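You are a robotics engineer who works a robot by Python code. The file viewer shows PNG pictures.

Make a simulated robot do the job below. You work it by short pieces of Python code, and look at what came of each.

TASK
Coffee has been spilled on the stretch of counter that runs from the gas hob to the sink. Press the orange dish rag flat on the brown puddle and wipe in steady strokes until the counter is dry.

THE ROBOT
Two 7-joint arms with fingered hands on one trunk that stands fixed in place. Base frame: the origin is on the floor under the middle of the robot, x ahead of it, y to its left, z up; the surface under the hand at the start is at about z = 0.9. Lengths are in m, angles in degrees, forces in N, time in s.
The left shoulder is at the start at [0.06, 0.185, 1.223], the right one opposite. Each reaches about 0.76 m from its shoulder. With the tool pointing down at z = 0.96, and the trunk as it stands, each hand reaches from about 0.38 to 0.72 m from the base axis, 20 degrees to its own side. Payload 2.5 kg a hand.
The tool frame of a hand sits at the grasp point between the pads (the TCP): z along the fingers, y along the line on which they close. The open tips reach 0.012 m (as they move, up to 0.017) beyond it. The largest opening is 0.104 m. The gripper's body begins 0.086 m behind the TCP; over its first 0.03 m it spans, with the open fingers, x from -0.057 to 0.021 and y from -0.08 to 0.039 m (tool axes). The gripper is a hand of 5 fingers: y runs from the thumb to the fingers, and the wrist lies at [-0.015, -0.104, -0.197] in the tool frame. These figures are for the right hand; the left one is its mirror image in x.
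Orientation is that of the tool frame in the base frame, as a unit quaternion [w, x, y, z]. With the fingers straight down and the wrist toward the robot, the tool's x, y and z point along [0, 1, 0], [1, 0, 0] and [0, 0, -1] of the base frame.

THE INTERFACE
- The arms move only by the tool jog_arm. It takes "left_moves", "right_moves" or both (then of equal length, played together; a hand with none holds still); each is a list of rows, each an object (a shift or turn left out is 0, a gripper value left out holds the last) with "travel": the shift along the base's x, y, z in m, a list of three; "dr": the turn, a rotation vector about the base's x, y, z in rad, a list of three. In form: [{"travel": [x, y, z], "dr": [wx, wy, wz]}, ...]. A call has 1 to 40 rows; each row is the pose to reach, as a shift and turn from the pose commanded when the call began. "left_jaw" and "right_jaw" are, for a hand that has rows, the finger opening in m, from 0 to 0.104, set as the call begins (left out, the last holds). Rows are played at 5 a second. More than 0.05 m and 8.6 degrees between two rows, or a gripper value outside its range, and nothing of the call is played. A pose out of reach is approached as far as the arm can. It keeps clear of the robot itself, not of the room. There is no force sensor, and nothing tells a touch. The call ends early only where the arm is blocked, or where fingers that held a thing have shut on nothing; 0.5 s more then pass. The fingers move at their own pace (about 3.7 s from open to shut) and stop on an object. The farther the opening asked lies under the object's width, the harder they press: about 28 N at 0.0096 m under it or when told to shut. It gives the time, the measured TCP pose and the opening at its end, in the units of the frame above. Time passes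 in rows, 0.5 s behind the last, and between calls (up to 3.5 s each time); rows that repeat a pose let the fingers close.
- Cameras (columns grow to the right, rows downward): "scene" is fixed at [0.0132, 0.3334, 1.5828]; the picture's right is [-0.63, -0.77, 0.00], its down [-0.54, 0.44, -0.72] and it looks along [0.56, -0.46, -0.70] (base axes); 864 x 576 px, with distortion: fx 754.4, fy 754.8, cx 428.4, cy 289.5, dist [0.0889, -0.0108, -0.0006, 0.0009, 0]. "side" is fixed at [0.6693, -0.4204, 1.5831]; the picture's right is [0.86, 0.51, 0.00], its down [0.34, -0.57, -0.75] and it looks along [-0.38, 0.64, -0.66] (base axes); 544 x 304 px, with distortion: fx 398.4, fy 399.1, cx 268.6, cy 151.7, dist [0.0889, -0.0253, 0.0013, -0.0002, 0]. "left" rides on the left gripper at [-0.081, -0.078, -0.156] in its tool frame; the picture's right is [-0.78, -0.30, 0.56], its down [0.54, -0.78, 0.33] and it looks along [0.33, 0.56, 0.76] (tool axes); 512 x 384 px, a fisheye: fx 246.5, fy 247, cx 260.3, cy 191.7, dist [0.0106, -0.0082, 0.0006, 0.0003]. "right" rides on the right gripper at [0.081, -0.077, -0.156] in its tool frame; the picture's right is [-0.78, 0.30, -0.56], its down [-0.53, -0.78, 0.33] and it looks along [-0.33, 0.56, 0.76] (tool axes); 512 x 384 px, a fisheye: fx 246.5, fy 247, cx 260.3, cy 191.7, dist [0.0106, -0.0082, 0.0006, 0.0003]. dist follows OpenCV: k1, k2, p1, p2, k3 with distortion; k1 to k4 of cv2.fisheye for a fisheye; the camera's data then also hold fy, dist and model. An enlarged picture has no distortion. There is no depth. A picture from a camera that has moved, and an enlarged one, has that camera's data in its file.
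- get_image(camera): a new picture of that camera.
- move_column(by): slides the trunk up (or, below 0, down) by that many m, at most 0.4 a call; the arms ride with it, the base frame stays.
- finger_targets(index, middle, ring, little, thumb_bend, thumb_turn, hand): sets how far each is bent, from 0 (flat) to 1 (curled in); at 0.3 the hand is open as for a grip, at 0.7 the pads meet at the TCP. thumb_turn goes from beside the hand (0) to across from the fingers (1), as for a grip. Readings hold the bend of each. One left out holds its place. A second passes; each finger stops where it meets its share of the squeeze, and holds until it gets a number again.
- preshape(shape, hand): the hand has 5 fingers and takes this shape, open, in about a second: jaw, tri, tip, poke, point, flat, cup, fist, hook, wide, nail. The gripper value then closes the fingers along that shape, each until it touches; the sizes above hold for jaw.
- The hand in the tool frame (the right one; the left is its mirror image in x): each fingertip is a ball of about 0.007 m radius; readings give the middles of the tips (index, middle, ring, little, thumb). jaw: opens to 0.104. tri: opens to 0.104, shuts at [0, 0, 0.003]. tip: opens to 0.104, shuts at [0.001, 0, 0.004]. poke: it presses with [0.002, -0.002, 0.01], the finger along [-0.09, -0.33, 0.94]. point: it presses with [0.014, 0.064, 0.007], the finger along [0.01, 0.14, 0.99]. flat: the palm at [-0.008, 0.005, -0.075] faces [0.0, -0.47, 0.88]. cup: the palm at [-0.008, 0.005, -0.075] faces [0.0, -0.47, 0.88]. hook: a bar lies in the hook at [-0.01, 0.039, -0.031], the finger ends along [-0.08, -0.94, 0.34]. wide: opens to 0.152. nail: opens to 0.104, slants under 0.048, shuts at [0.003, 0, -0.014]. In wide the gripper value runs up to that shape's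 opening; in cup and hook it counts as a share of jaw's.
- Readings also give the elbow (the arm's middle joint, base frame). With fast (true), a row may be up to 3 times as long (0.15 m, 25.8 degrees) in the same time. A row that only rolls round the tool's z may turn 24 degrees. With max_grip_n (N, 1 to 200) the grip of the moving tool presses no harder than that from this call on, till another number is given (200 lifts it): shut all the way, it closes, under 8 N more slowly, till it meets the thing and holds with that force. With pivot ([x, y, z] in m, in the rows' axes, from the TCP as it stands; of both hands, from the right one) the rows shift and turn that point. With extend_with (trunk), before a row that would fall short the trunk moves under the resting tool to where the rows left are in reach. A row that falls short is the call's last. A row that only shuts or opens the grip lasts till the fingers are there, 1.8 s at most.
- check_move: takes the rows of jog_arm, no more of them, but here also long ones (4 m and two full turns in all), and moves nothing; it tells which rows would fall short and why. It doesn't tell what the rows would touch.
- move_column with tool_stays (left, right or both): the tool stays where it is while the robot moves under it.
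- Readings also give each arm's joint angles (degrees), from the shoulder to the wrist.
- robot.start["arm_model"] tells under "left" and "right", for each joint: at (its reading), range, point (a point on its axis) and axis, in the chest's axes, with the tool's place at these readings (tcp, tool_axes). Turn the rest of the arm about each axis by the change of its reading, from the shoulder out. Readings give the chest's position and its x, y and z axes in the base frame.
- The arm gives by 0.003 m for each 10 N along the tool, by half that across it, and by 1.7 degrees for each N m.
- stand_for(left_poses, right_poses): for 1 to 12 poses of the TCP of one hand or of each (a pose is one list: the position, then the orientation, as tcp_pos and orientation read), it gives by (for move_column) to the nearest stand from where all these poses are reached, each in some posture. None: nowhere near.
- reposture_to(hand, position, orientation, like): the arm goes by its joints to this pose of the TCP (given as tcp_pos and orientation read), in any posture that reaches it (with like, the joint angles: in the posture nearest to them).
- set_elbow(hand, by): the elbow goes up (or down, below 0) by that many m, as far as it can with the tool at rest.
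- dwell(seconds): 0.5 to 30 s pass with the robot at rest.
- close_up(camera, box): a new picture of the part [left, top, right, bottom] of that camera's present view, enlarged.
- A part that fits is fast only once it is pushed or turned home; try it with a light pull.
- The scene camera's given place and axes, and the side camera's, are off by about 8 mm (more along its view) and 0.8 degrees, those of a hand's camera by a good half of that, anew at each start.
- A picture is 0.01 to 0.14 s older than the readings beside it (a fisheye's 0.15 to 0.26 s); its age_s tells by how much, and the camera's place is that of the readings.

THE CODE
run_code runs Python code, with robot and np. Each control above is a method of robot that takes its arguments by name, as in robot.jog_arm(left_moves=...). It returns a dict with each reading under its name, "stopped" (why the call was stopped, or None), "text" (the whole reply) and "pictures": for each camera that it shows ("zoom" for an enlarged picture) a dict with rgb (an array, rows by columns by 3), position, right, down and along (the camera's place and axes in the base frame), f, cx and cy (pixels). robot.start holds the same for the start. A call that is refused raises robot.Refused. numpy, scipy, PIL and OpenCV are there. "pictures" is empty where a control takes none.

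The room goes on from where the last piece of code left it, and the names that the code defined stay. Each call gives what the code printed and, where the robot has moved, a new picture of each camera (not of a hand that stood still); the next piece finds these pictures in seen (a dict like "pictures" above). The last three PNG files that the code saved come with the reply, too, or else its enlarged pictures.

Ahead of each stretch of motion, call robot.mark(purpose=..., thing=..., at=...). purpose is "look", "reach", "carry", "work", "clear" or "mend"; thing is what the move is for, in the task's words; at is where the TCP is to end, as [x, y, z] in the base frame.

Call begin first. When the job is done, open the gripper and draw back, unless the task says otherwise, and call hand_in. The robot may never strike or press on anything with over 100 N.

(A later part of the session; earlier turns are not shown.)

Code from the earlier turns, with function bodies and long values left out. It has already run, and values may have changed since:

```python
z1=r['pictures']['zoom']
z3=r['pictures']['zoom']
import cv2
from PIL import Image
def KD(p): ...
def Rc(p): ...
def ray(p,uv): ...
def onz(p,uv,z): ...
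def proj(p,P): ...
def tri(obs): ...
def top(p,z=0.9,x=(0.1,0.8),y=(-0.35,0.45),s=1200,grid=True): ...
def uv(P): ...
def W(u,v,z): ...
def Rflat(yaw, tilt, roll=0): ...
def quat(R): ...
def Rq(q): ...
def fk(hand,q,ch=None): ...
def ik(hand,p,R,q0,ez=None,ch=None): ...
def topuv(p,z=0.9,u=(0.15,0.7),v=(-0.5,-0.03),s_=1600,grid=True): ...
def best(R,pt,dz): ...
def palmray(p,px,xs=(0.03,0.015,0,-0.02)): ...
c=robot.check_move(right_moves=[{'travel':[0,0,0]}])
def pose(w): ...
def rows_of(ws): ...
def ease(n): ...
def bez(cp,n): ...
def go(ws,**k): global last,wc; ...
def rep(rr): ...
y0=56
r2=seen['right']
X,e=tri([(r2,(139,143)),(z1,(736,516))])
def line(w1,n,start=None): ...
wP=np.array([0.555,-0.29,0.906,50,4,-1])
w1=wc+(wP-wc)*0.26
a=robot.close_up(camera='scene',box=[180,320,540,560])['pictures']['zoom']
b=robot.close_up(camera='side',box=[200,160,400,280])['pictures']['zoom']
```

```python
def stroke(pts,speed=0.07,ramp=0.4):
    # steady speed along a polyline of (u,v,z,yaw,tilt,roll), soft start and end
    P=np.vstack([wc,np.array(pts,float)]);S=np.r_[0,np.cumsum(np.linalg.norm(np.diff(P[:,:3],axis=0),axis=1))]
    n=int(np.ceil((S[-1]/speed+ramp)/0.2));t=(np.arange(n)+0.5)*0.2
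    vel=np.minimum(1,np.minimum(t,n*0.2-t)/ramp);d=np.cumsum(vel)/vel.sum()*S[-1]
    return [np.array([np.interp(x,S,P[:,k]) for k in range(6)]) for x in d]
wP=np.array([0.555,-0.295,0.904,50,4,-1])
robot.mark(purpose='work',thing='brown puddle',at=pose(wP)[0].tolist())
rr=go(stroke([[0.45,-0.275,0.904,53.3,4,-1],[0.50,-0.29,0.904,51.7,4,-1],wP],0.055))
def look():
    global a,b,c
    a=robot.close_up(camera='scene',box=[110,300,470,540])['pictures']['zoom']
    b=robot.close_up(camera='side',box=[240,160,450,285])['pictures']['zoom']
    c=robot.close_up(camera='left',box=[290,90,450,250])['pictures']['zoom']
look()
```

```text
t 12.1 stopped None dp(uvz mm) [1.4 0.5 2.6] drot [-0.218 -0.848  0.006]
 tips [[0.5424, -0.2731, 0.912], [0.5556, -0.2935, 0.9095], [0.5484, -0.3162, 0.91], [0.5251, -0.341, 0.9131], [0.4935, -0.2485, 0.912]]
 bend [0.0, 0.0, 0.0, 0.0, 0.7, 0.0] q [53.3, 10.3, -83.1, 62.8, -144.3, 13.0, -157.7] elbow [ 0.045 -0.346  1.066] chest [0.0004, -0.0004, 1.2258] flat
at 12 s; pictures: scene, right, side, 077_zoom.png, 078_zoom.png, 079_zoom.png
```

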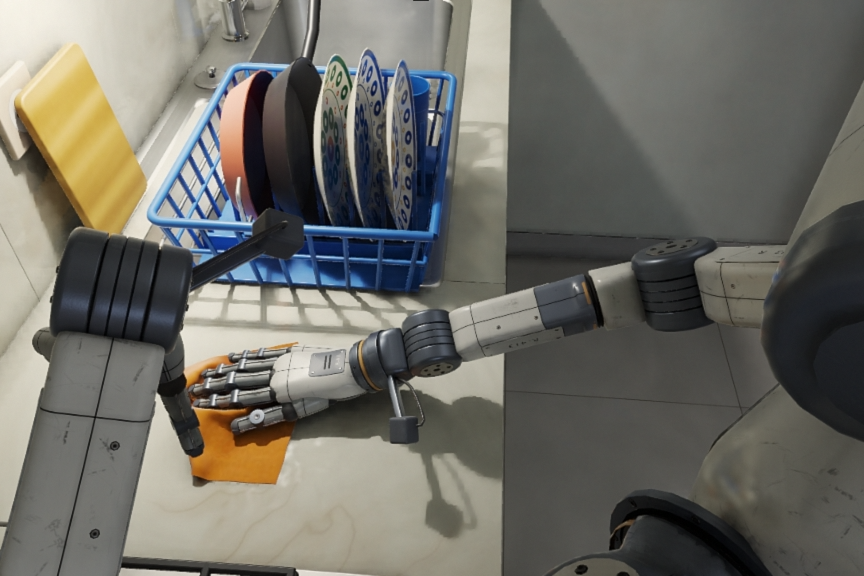

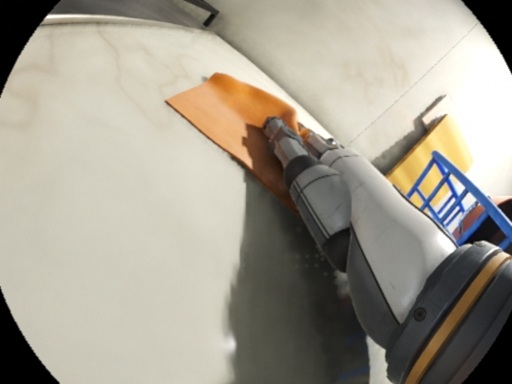

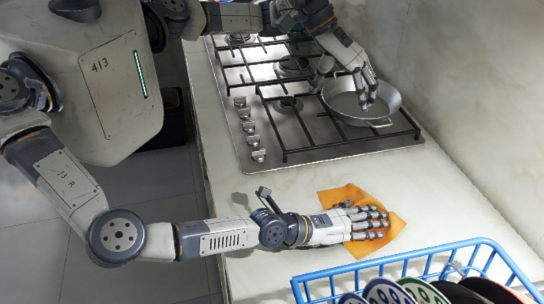

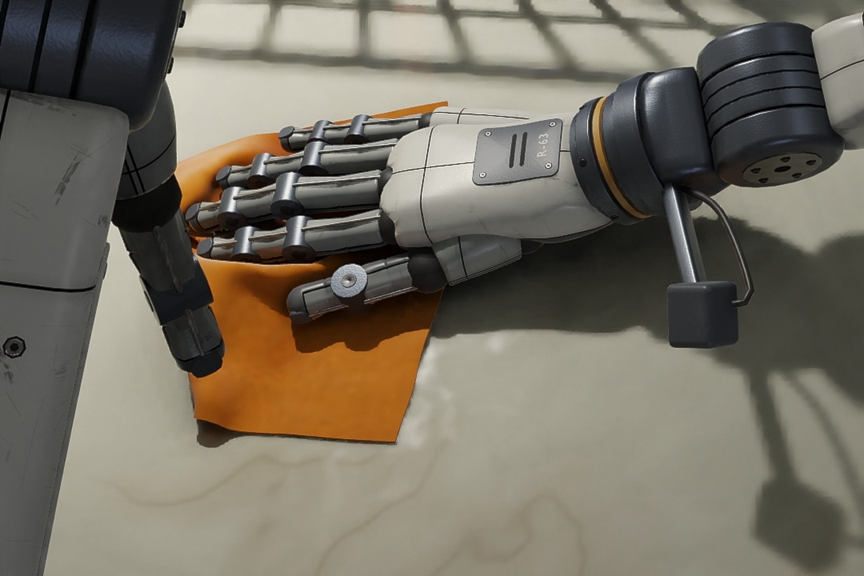

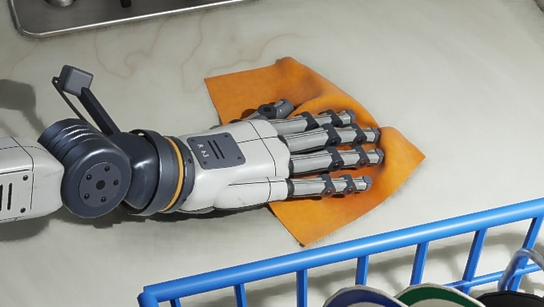

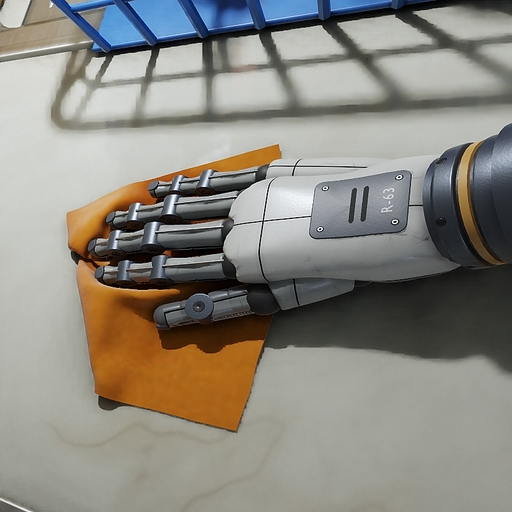

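```python
def yawof(u_,v_): return float(np.clip(56-(u_-0.365)*26+(v_+0.245)*25,46,58))
def wp(u_,v_,z_=0.904): return [u_,v_,z_,yawof(u_,v_),4,-1]
def rnd(pts,it=2):
    P=np.array([wc[:2]]+list(pts),float)
    for _ in range(it):
        Q=[P[0]]
        for i in range(1,len(P)-1):
            for j in (i-1,i+1):
                d=P[j]-P[i];L=np.linalg.norm(d);Q.append(P[i]+d*min(0.25,0.012/L))
        P=np.array(Q+[P[-1]])
    return [wp(*p) for p in P[1:]]
ws=stroke(rnd([(0.59,-0.298),(0.585,-0.326),(0.47,-0.322),(0.395,-0.275)]),0.06)
ck=robot.check_move(right_moves=rows_of(ws))['text'];print(len(ws),ck)
if ck.startswith('every'):
    robot.mark(purpose='work',thing='brown puddle',at=pose(ws[-1])[0].tolist())
    rr=go(ws);look()
```

```text
24 every row is in reach
right fingertips at the last pose, as now bent (base frame): [[0.449, 0.09, 0.908], [0.473, 0.085, 0.907], [0.486, 0.065, 0.907], [0.49, 0.031, 0.911], [0.399, 0.068, 0.91]]
t 17.3 stopped None dp(uvz mm) [ 1.2 -0.5  2.1] drot [-0.038 -0.391 -0.27 ]
 tips [[0.3813, -0.2557, 0.9109], [0.3962, -0.2753, 0.9075], [0.3902, -0.2988, 0.9096], [0.3691, -0.3244, 0.9123], [0.3307, -0.2348, 0.9114]]
 bend [0.0, 0.0, 0.0, 0.0, 0.7, 0.0] q [37.6, 41.3, -77.2, 103.7, -160.8, 17.8, -150.3] elbow [-0.109 -0.385  1.059] chest [0.0006, -0.0003, 1.225] flat
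at 17 s; pictures: scene, right, side, 083_zoom.png, 084_zoom.png, 085_zoom.png
```

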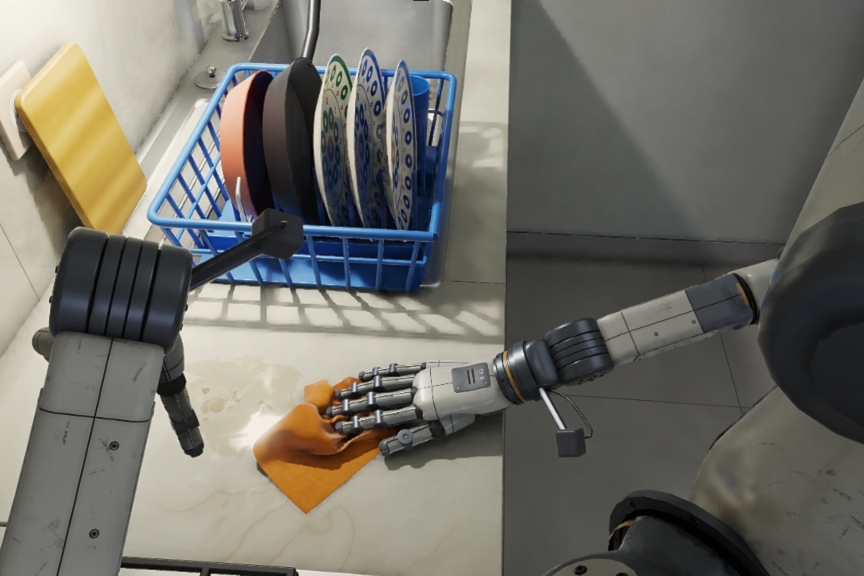

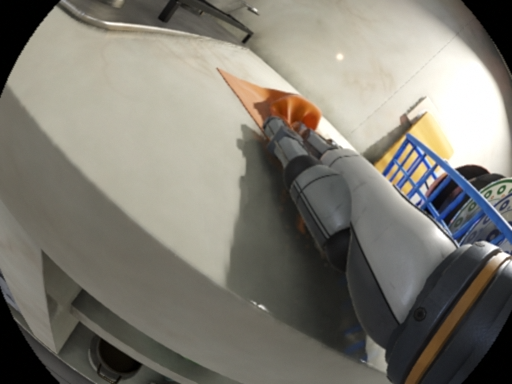

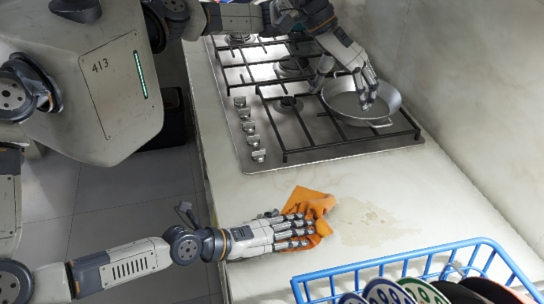

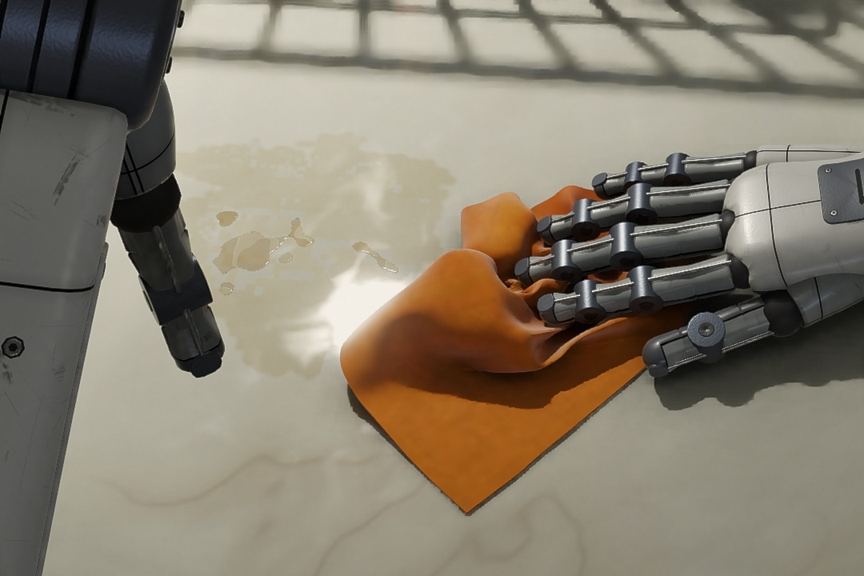

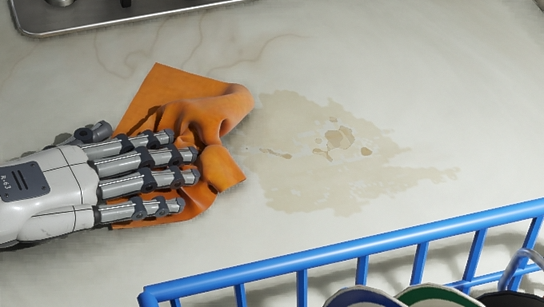

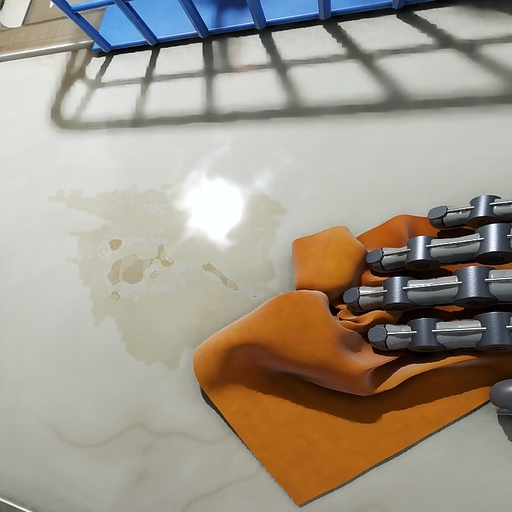

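```python
def enh(im,lo=130,hi=215): return np.clip((im.astype(float)-lo)*255/(hi-lo),0,255).astype(np.uint8)
def yel(p,gain=10):
    im=cv2.GaussianBlur(p['rgb'].astype(np.float32),(0,0),1.0);d=(im[...,0]-im[...,2])/(im.mean(2)+1)*180
    g=np.clip(170-(d-np.median(d))*gain,0,255).astype(np.uint8);q=dict(p);q['rgb']=np.dstack([g]*3);return q
def maps(u=(0.25,0.72),v=(-0.45,-0.1)):
    Image.fromarray(np.hstack([topuv(b,u=u,v=v),topuv(c,u=u,v=v)])).save('m1.png')
    Image.fromarray(np.hstack([topuv(yel(b),u=u,v=v),topuv(yel(c),u=u,v=v)])).save('m2.png')
maps()
```

```text
at 17 s; pictures: m1.png, m2.png
```

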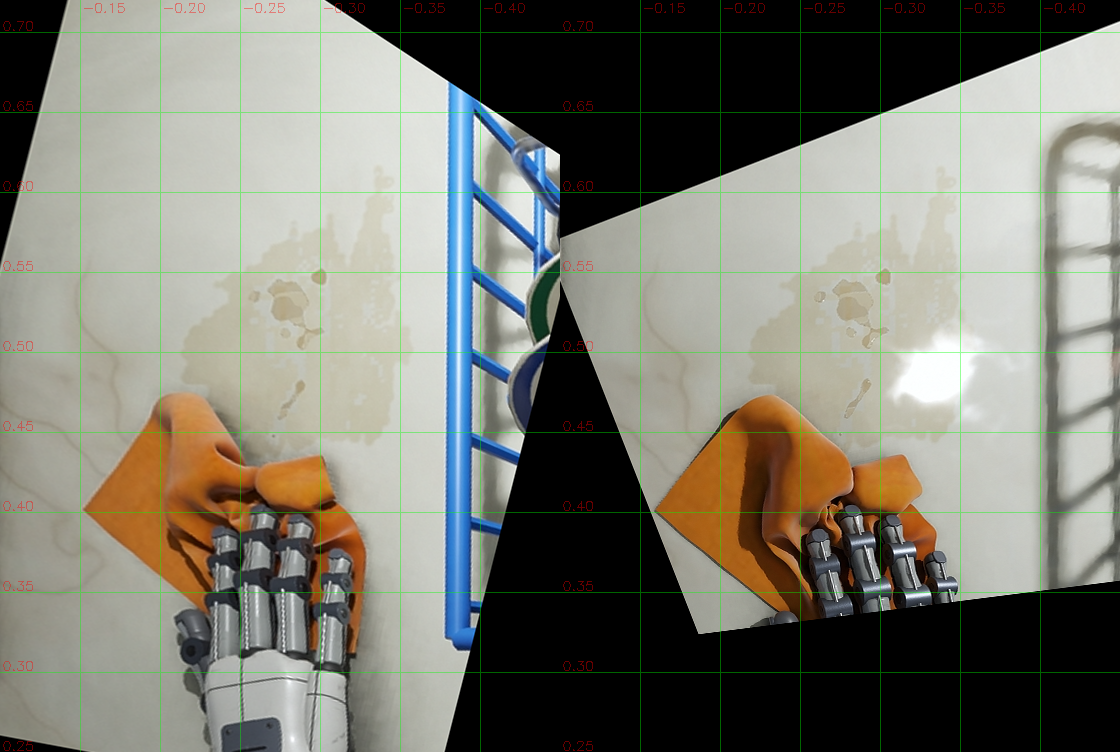

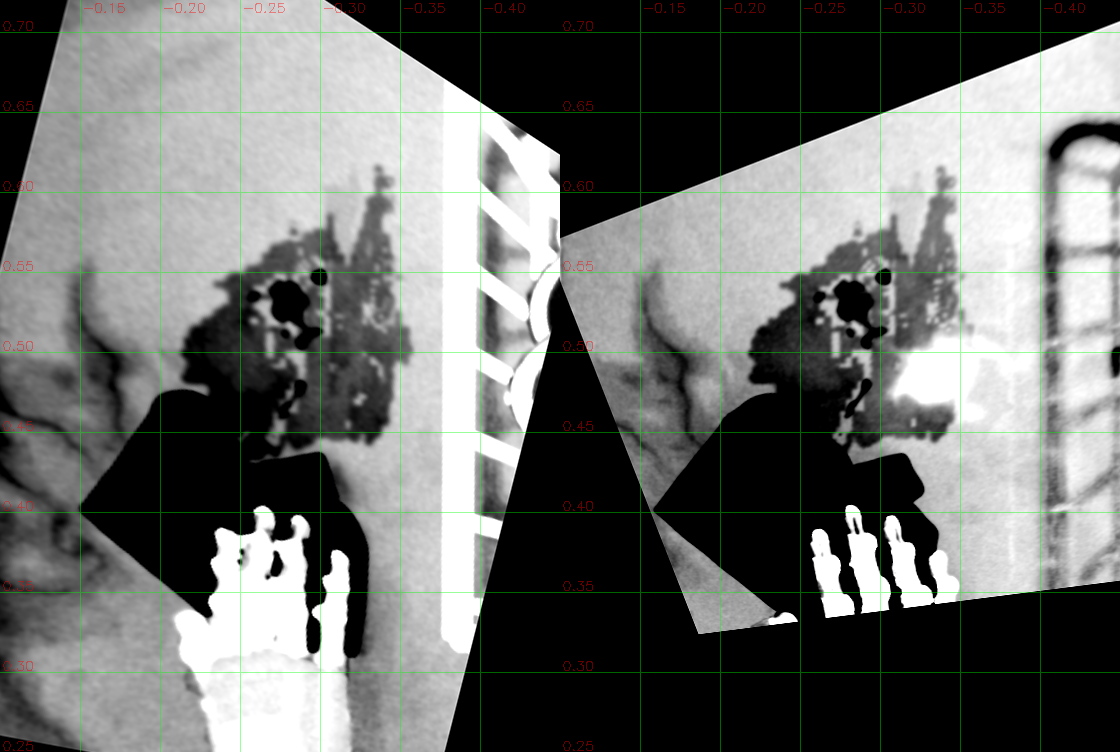

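```python
ZP=0.903
def wp(u_,v_): return [u_,v_,ZP,yawof(u_,v_),4.5,-1]
def wipe(pts,speed=0.07):
    ws=stroke(rnd(pts),speed)
    ck=robot.check_move(right_moves=rows_of(ws))['text'];print(len(ws),ck.split('\n')[0])
    if ck.startswith('every'):
        robot.mark(purpose='work',thing='brown puddle',at=pose(ws[-1])[0].tolist())
        go(ws);look();return True
def look():
    global a,b,c
    a=robot.close_up(camera='scene',box=[110,300,470,540])['pictures']['zoom']
    b=robot.close_up(camera='side',box=[240,160,450,285])['pictures']['zoom']
    c=robot.close_up(camera='left',box=[270,90,450,260])['pictures']['zoom']
    Image.fromarray(a['rgb']).save('a.png');maps()
wipe([(0.47,-0.28),(0.60,-0.285),(0.595,-0.245),(0.45,-0.24),(0.39,-0.25)])
```

```text
34 every row is in reach
t 24.6 stopped None dp(uvz mm) [0.4 0.4 2.4] drot [-0.239 -0.441 -0.184]
 tips [[0.3752, -0.2286, 0.9105], [0.3904, -0.2491, 0.9069], [0.3837, -0.2719, 0.9089], [0.364, -0.2985, 0.9122], [0.3243, -0.2095, 0.9111]]
 bend [0.0, 0.0, 0.0, 0.0, 0.7, 0.0] q [34.9, 40.4, -76.7, 107.2, -165.3, 21.4, -148.4] elbow [-0.112 -0.377  1.049] chest [0.0007, -0.0002, 1.225] flat
at 25 s; pictures: scene, right, side, a.png, m1.png, m2.png
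```

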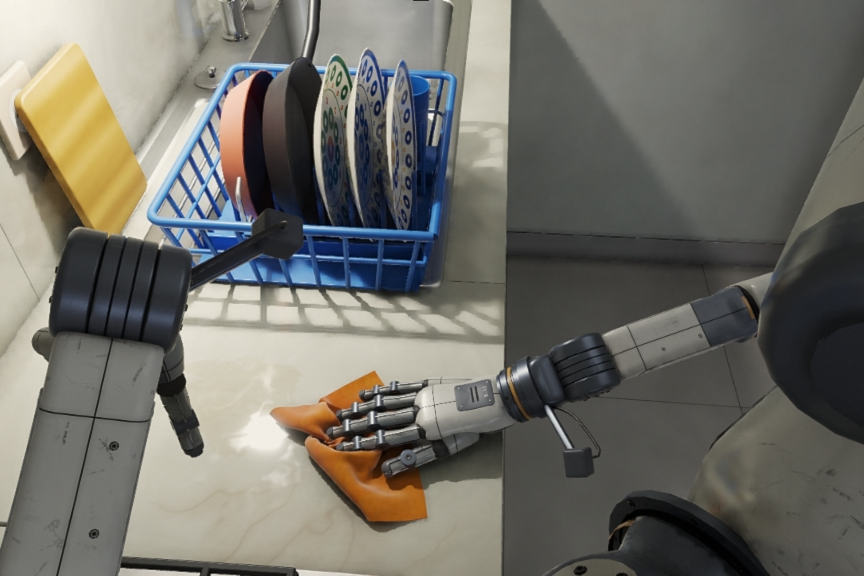

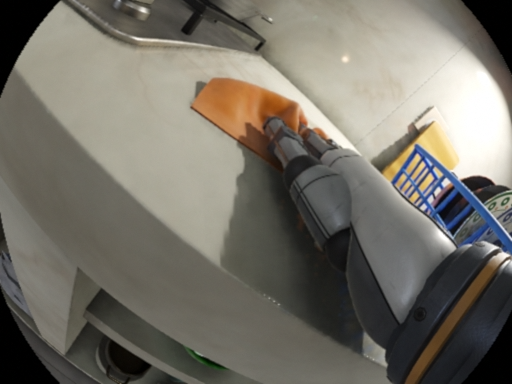

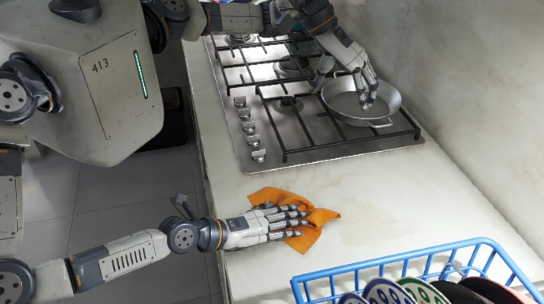

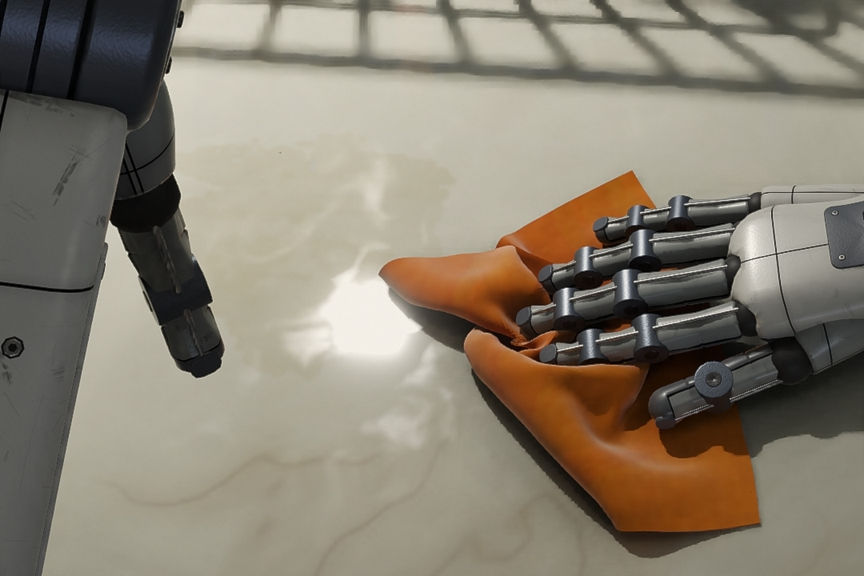

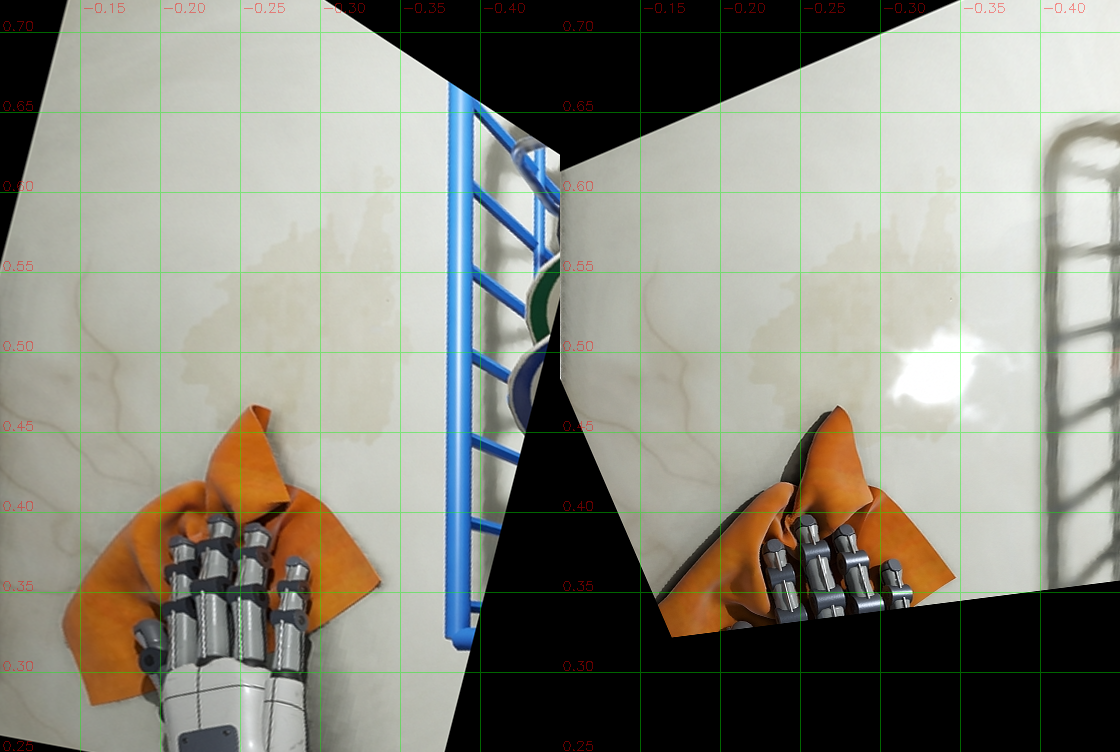

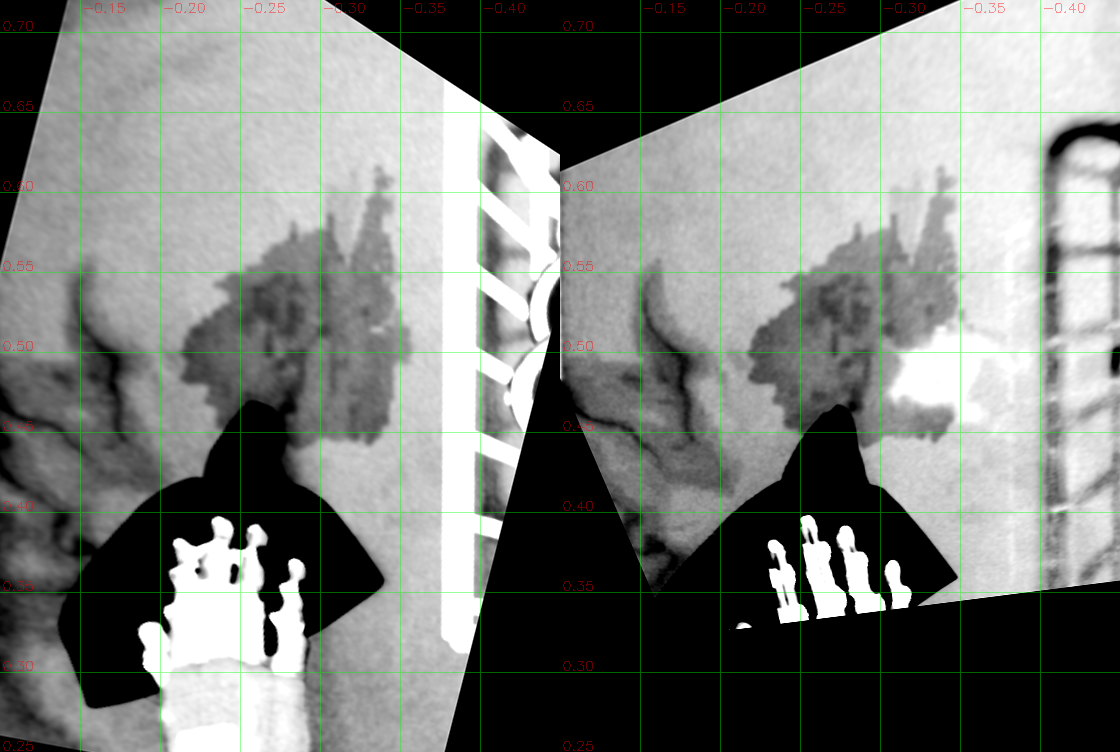

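```python
wipe([(0.44,-0.318),(0.52,-0.326),(0.605,-0.324),(0.595,-0.275),(0.45,-0.268),(0.365,-0.262)])
```

```text
39 every row is in reach
t 32.8 stopped None dp(uvz mm) [1.8 0.  1.5] drot [ 0.243 -0.44  -0.323]
 tips [[0.3516, -0.2418, 0.9098], [0.3656, -0.2629, 0.9072], [0.3606, -0.287, 0.9081], [0.3406, -0.3118, 0.9109], [0.3006, -0.2229, 0.9106]]
 bend [0.0, 0.0, 0.0, 0.0, 0.7, 0.0] q [34.4, 45.9, -77.4, 109.4, -165.4, 17.7, -147.3] elbow [-0.13  -0.381  1.059] chest [0.0006, -0.0001, 1.225] flat
at 33 s; pictures: scene, right, side, a.png, m1.png, m2.png
```

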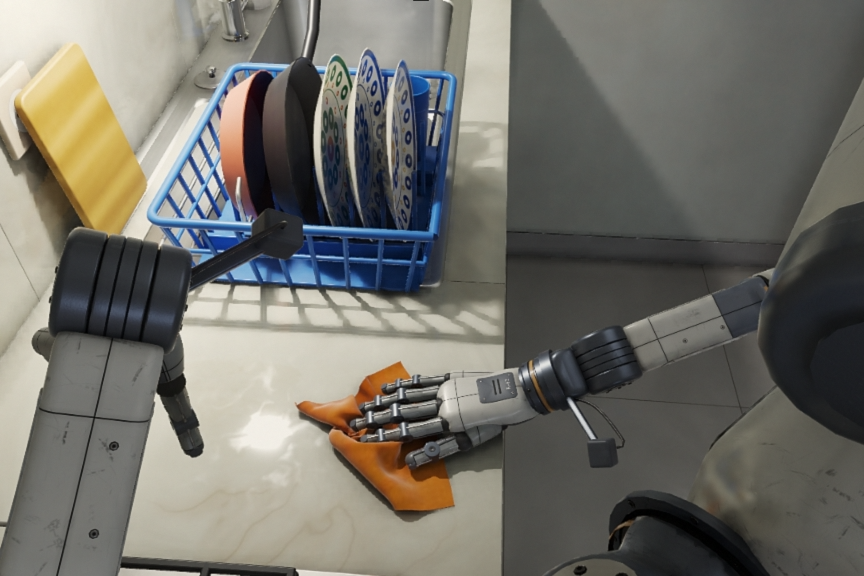

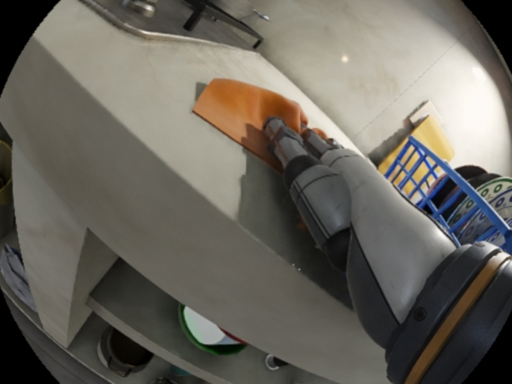

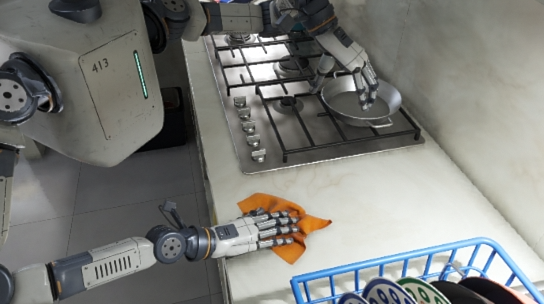

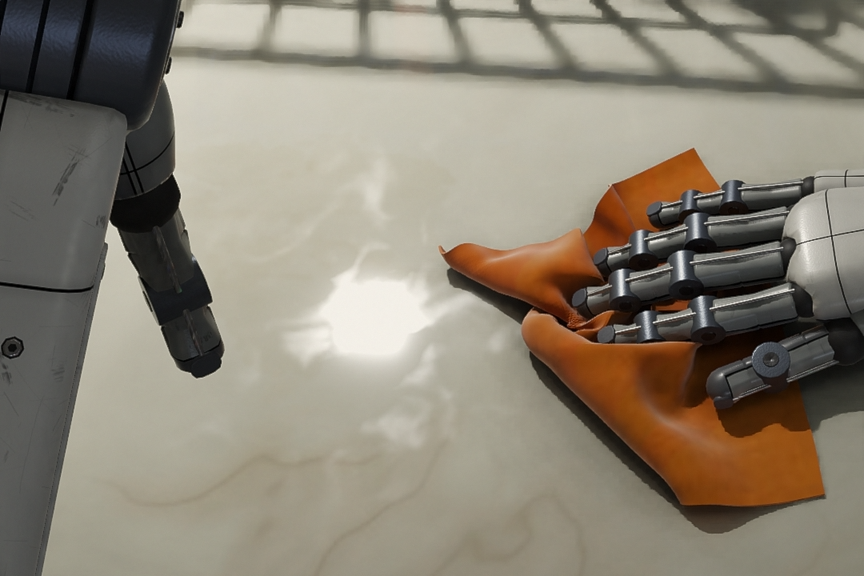

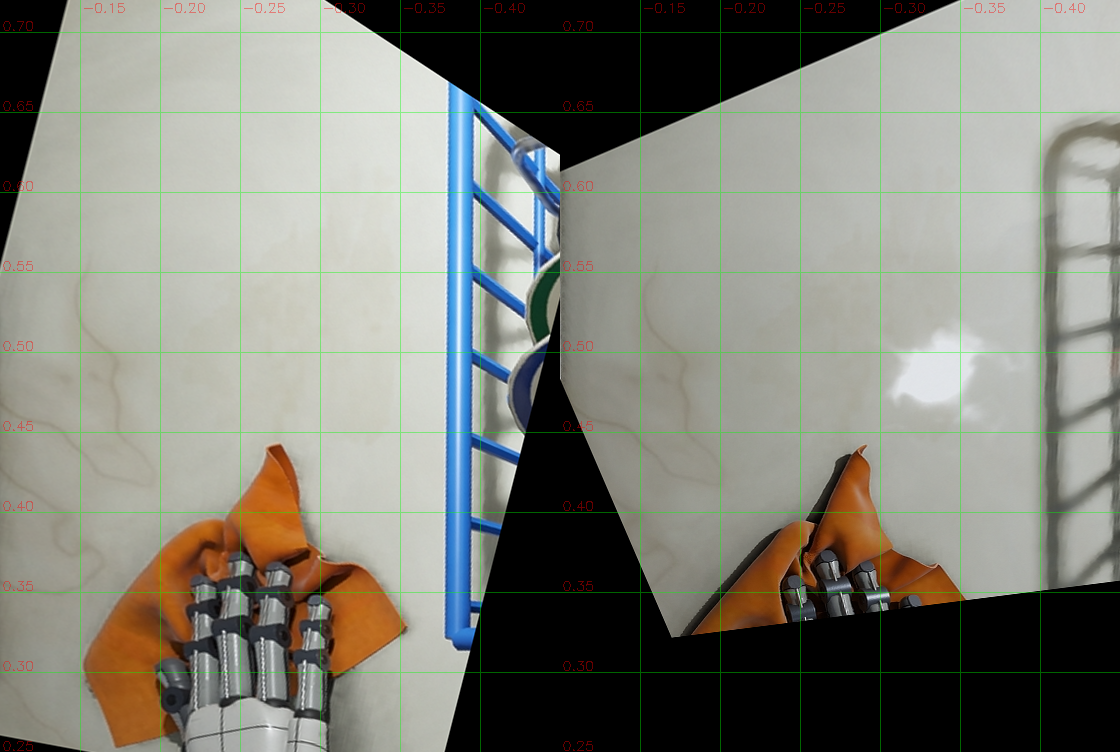

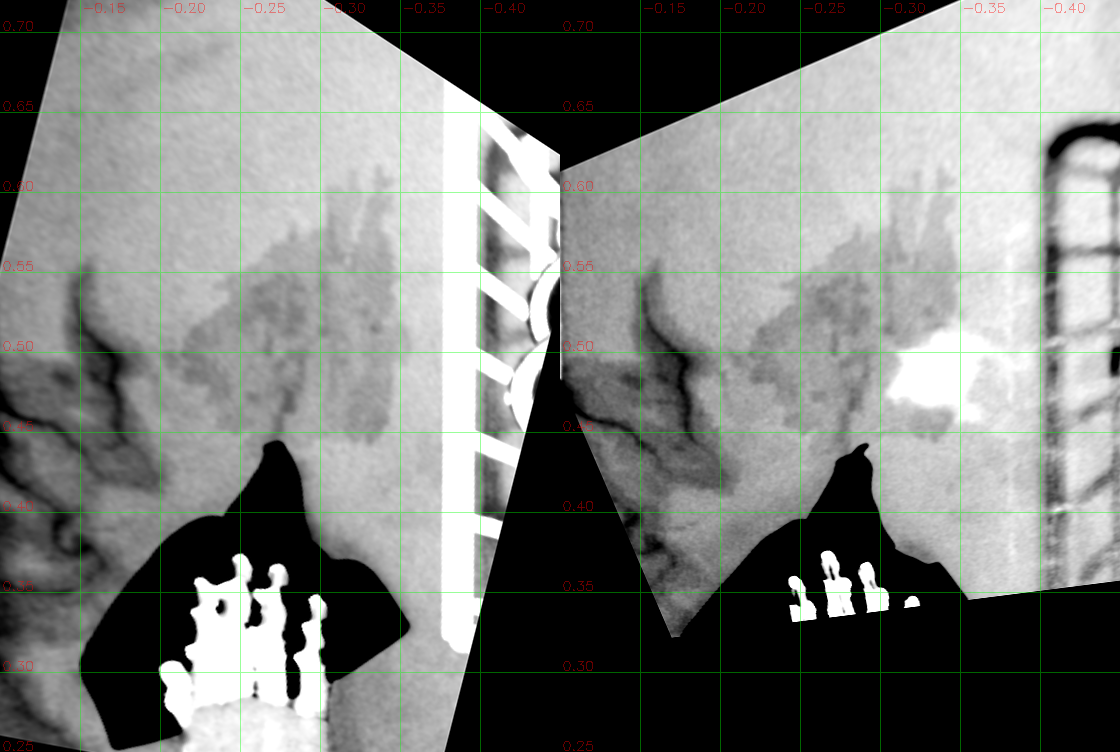

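```python
e1=robot.close_up(camera='side',box=[320,180,430,260])['pictures']['zoom']
e2=robot.close_up(camera='side',box=[300,130,544,290])['pictures']['zoom']
e3=robot.close_up(camera='left',box=[240,70,440,270])['pictures']['zoom']
e4=robot.close_up(camera='scene',box=[180,335,370,462])['pictures']['zoom']
e5=robot.close_up(camera='scene',box=[300,370,444,466])['pictures']['zoom']
Image.fromarray(np.hstack([np.vstack([e1['rgb'],e2['rgb']]),cv2.resize(e3['rgb'],(614,e1['rgb'].shape[0]+e2['rgb'].shape[0]))])).save('e.png')
Image.fromarray(e4['rgb']).save('e4.png');Image.fromarray(e5['rgb']).save('e5.png')
```

```text
at 33 s; pictures: e.png, e4.png, e5.png
```

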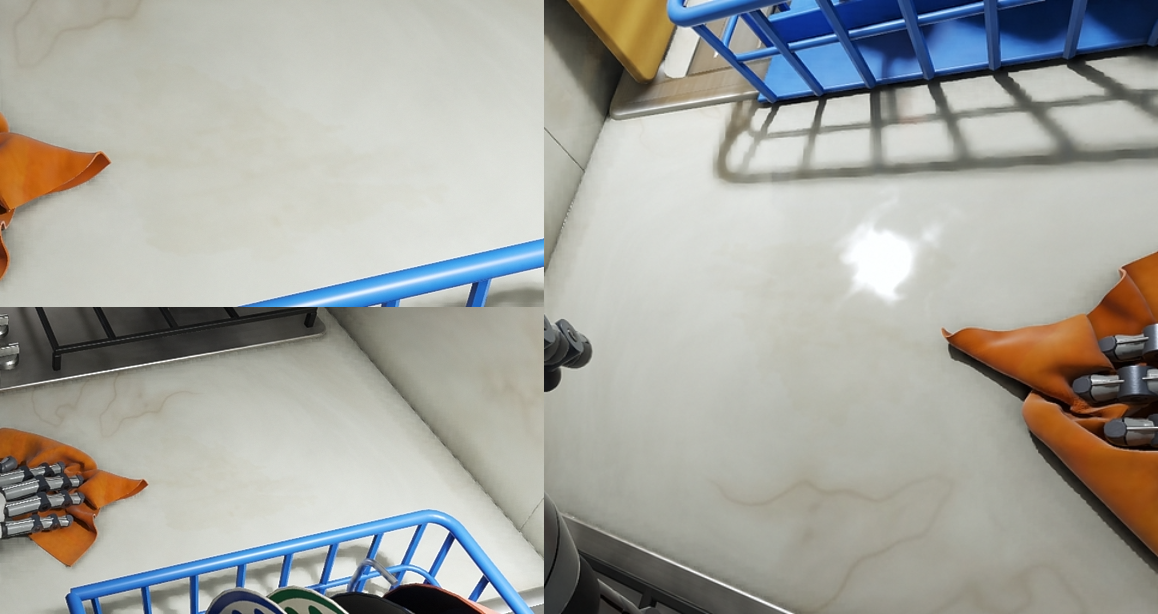

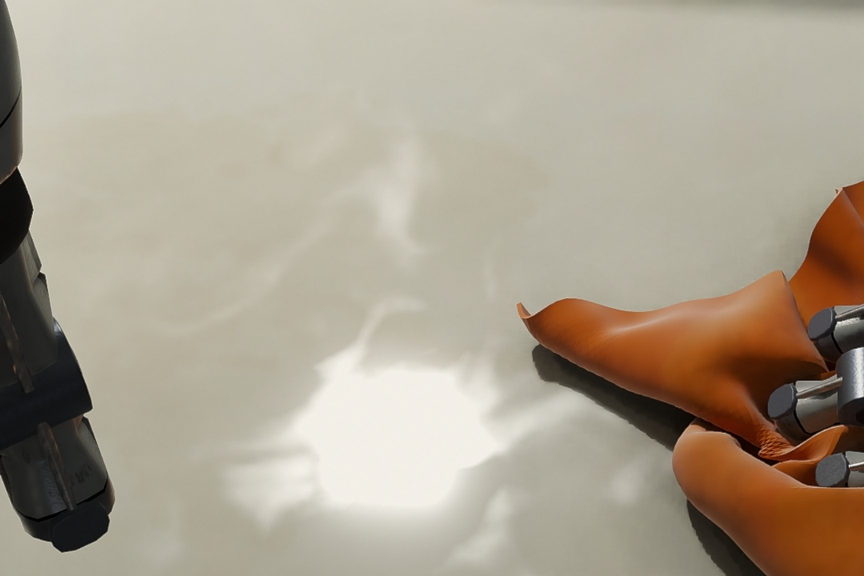

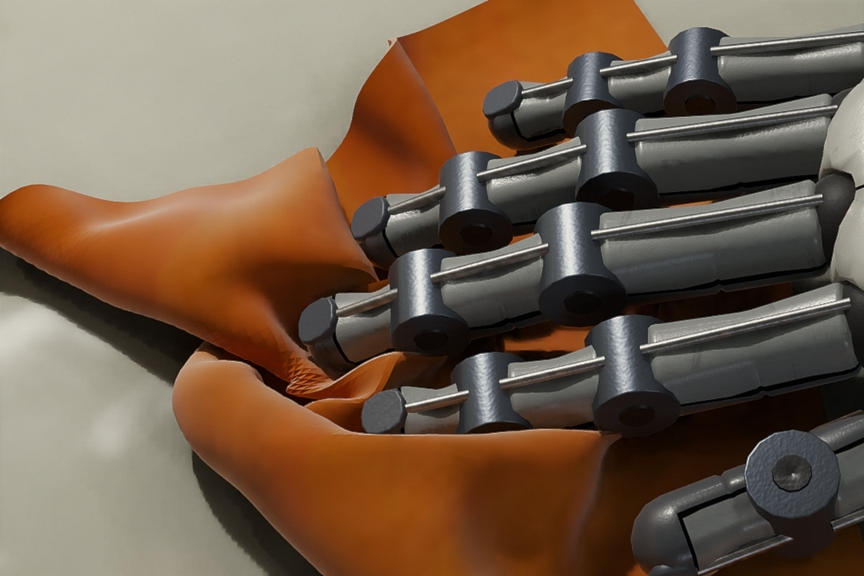

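```python
wE=[0.355,-0.27,1.04,55,14,0]
ws=bez([wc,[0.365,-0.262,0.93,wc[3],4.5,-1],[0.365,-0.264,0.98,55.5,9,-0.5],wE],11)
ck=robot.check_move(right_moves=rows_of(ws))['text'];print(ck)
if ck.startswith('every'):
    robot.mark(purpose='clear',thing='orange dish rag',at=pose(wE)[0].tolist())
    go(ws)
    a=robot.close_up(camera='scene',box=[160,310,520,550])['pictures']['zoom']
    b=robot.close_up(camera='side',box=[210,160,450,295])['pictures']['zoom']
    c=robot.close_up(camera='left',box=[290,100,490,290])['pictures']['zoom']
    Image.fromarray(a['rgb']).save('a.png');maps(u=(0.18,0.7))
```

```text
every row is in reach
right fingertips at the last pose, as now bent (base frame): [[0.418, 0.066, 1.048], [0.442, 0.06, 1.043], [0.455, 0.04, 1.044], [0.459, 0.008, 1.052], [0.369, 0.044, 1.057]]
t 35.2 stopped None dp(uvz mm) [-0.5  0.  -0.3] drot [ 0.031 -0.091  0.067]
 tips [[0.3407, -0.2487, 1.0465], [0.354, -0.2701, 1.0419], [0.3492, -0.2941, 1.044], [0.3299, -0.3186, 1.0506], [0.2907, -0.2295, 1.0558]]
 bend [0.0, 0.01, 0.0, 0.0, 0.7, 0.0] q [66.2, 54.1, -78.9, 131.7, -128.5, 45.9, -150.5] elbow [-0.123 -0.432  1.157] chest [0.0008, -0.0001, 1.225] flat
at 35 s; pictures: scene, right, side, a.png, m1.png, m2.png
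```

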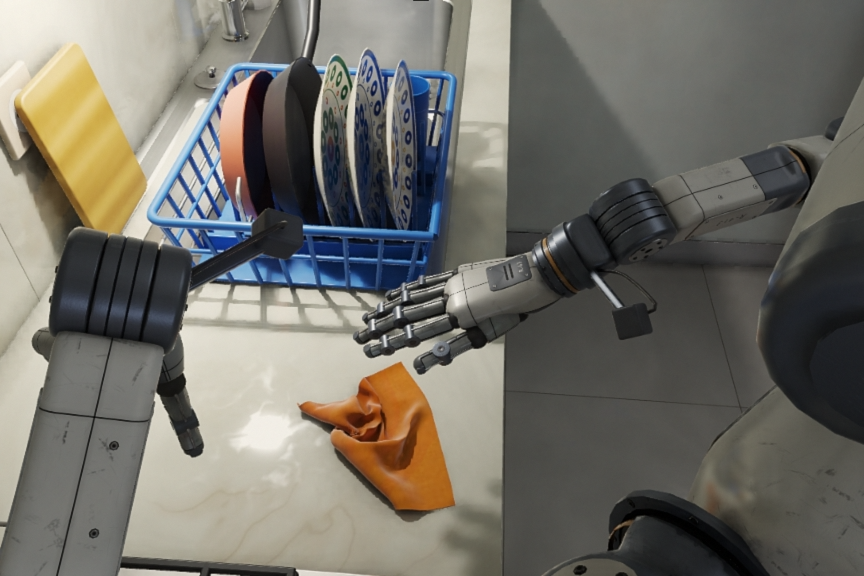

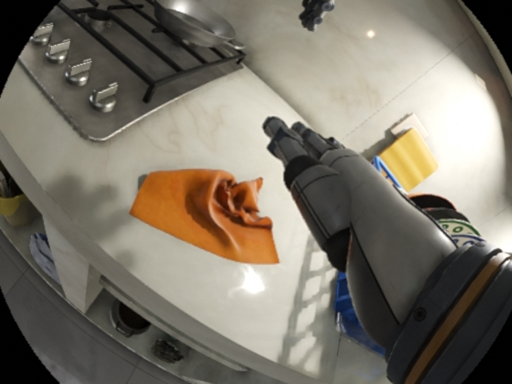

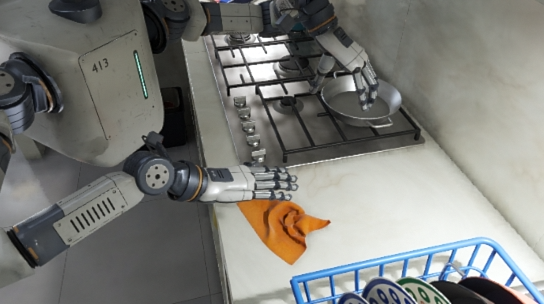

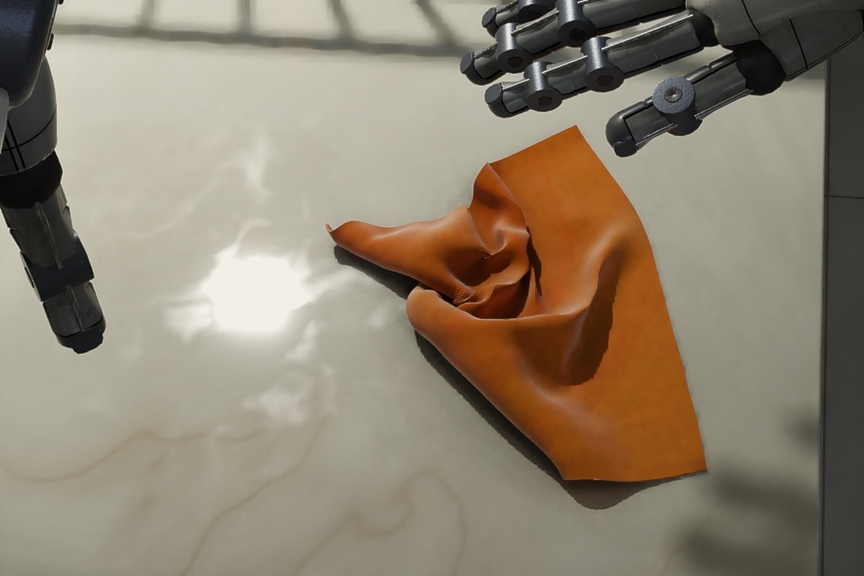

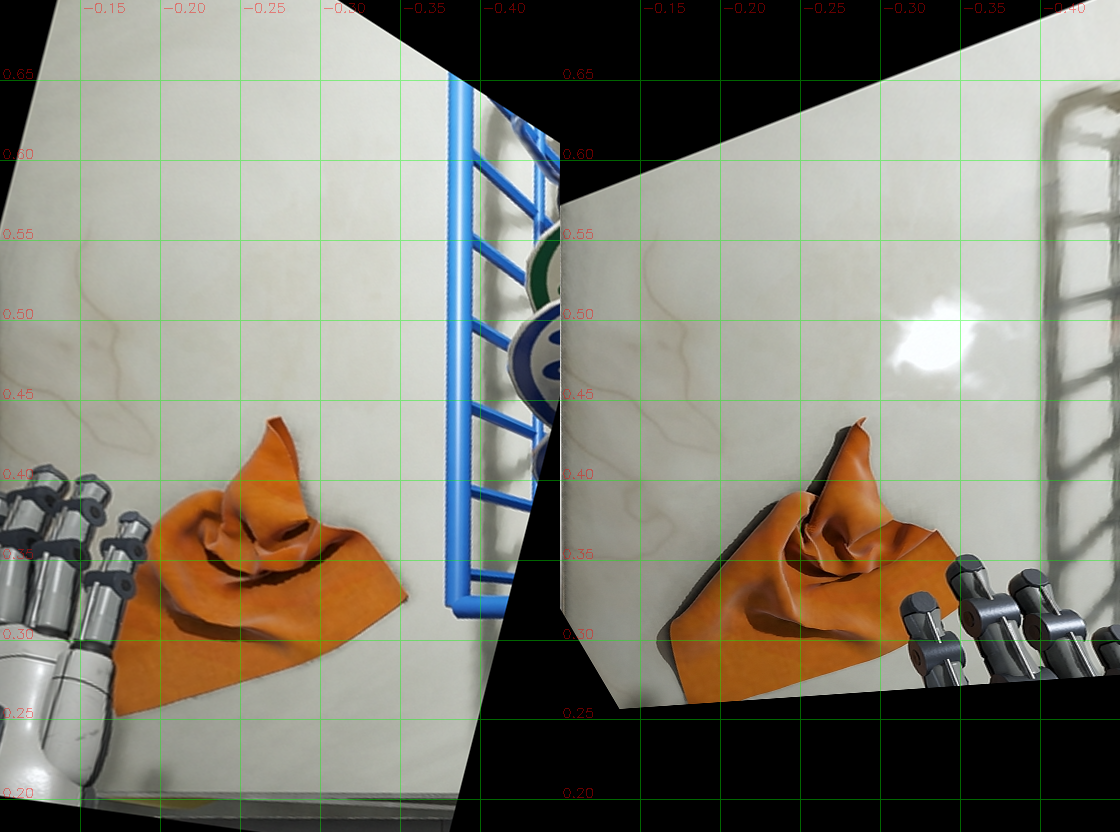

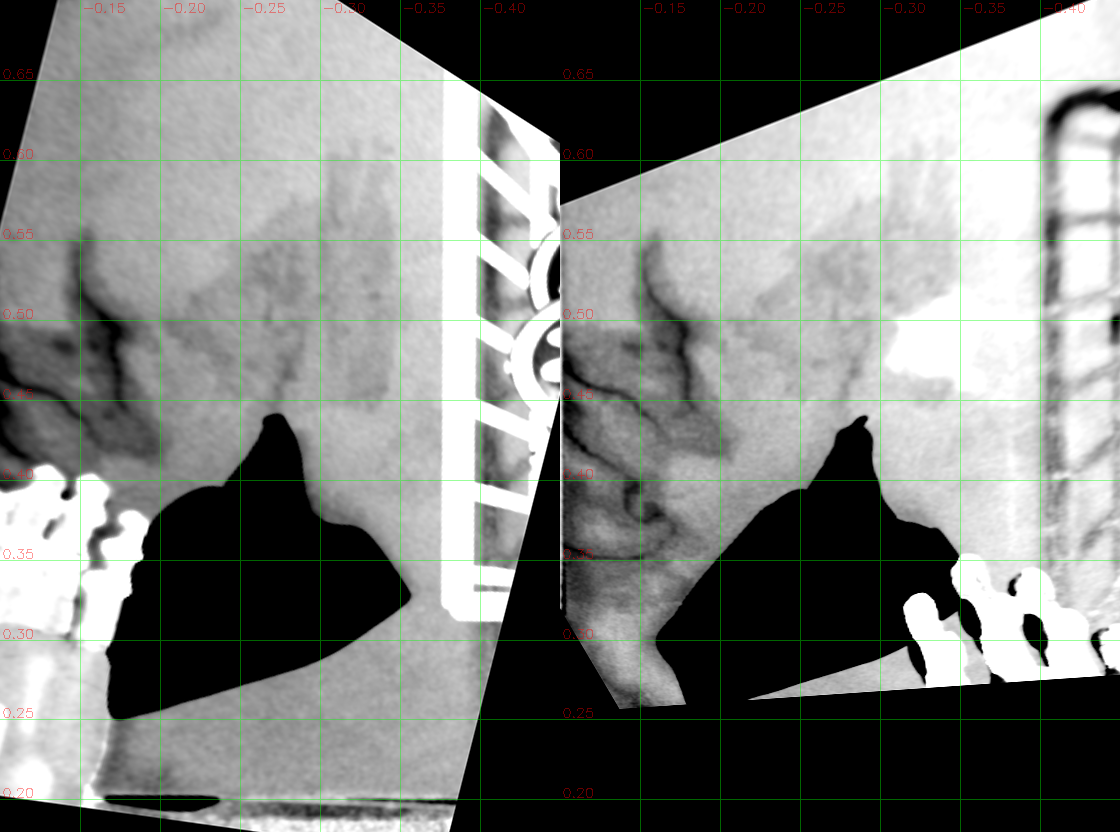

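Request:
hand_in()

```text
Handed in.
```

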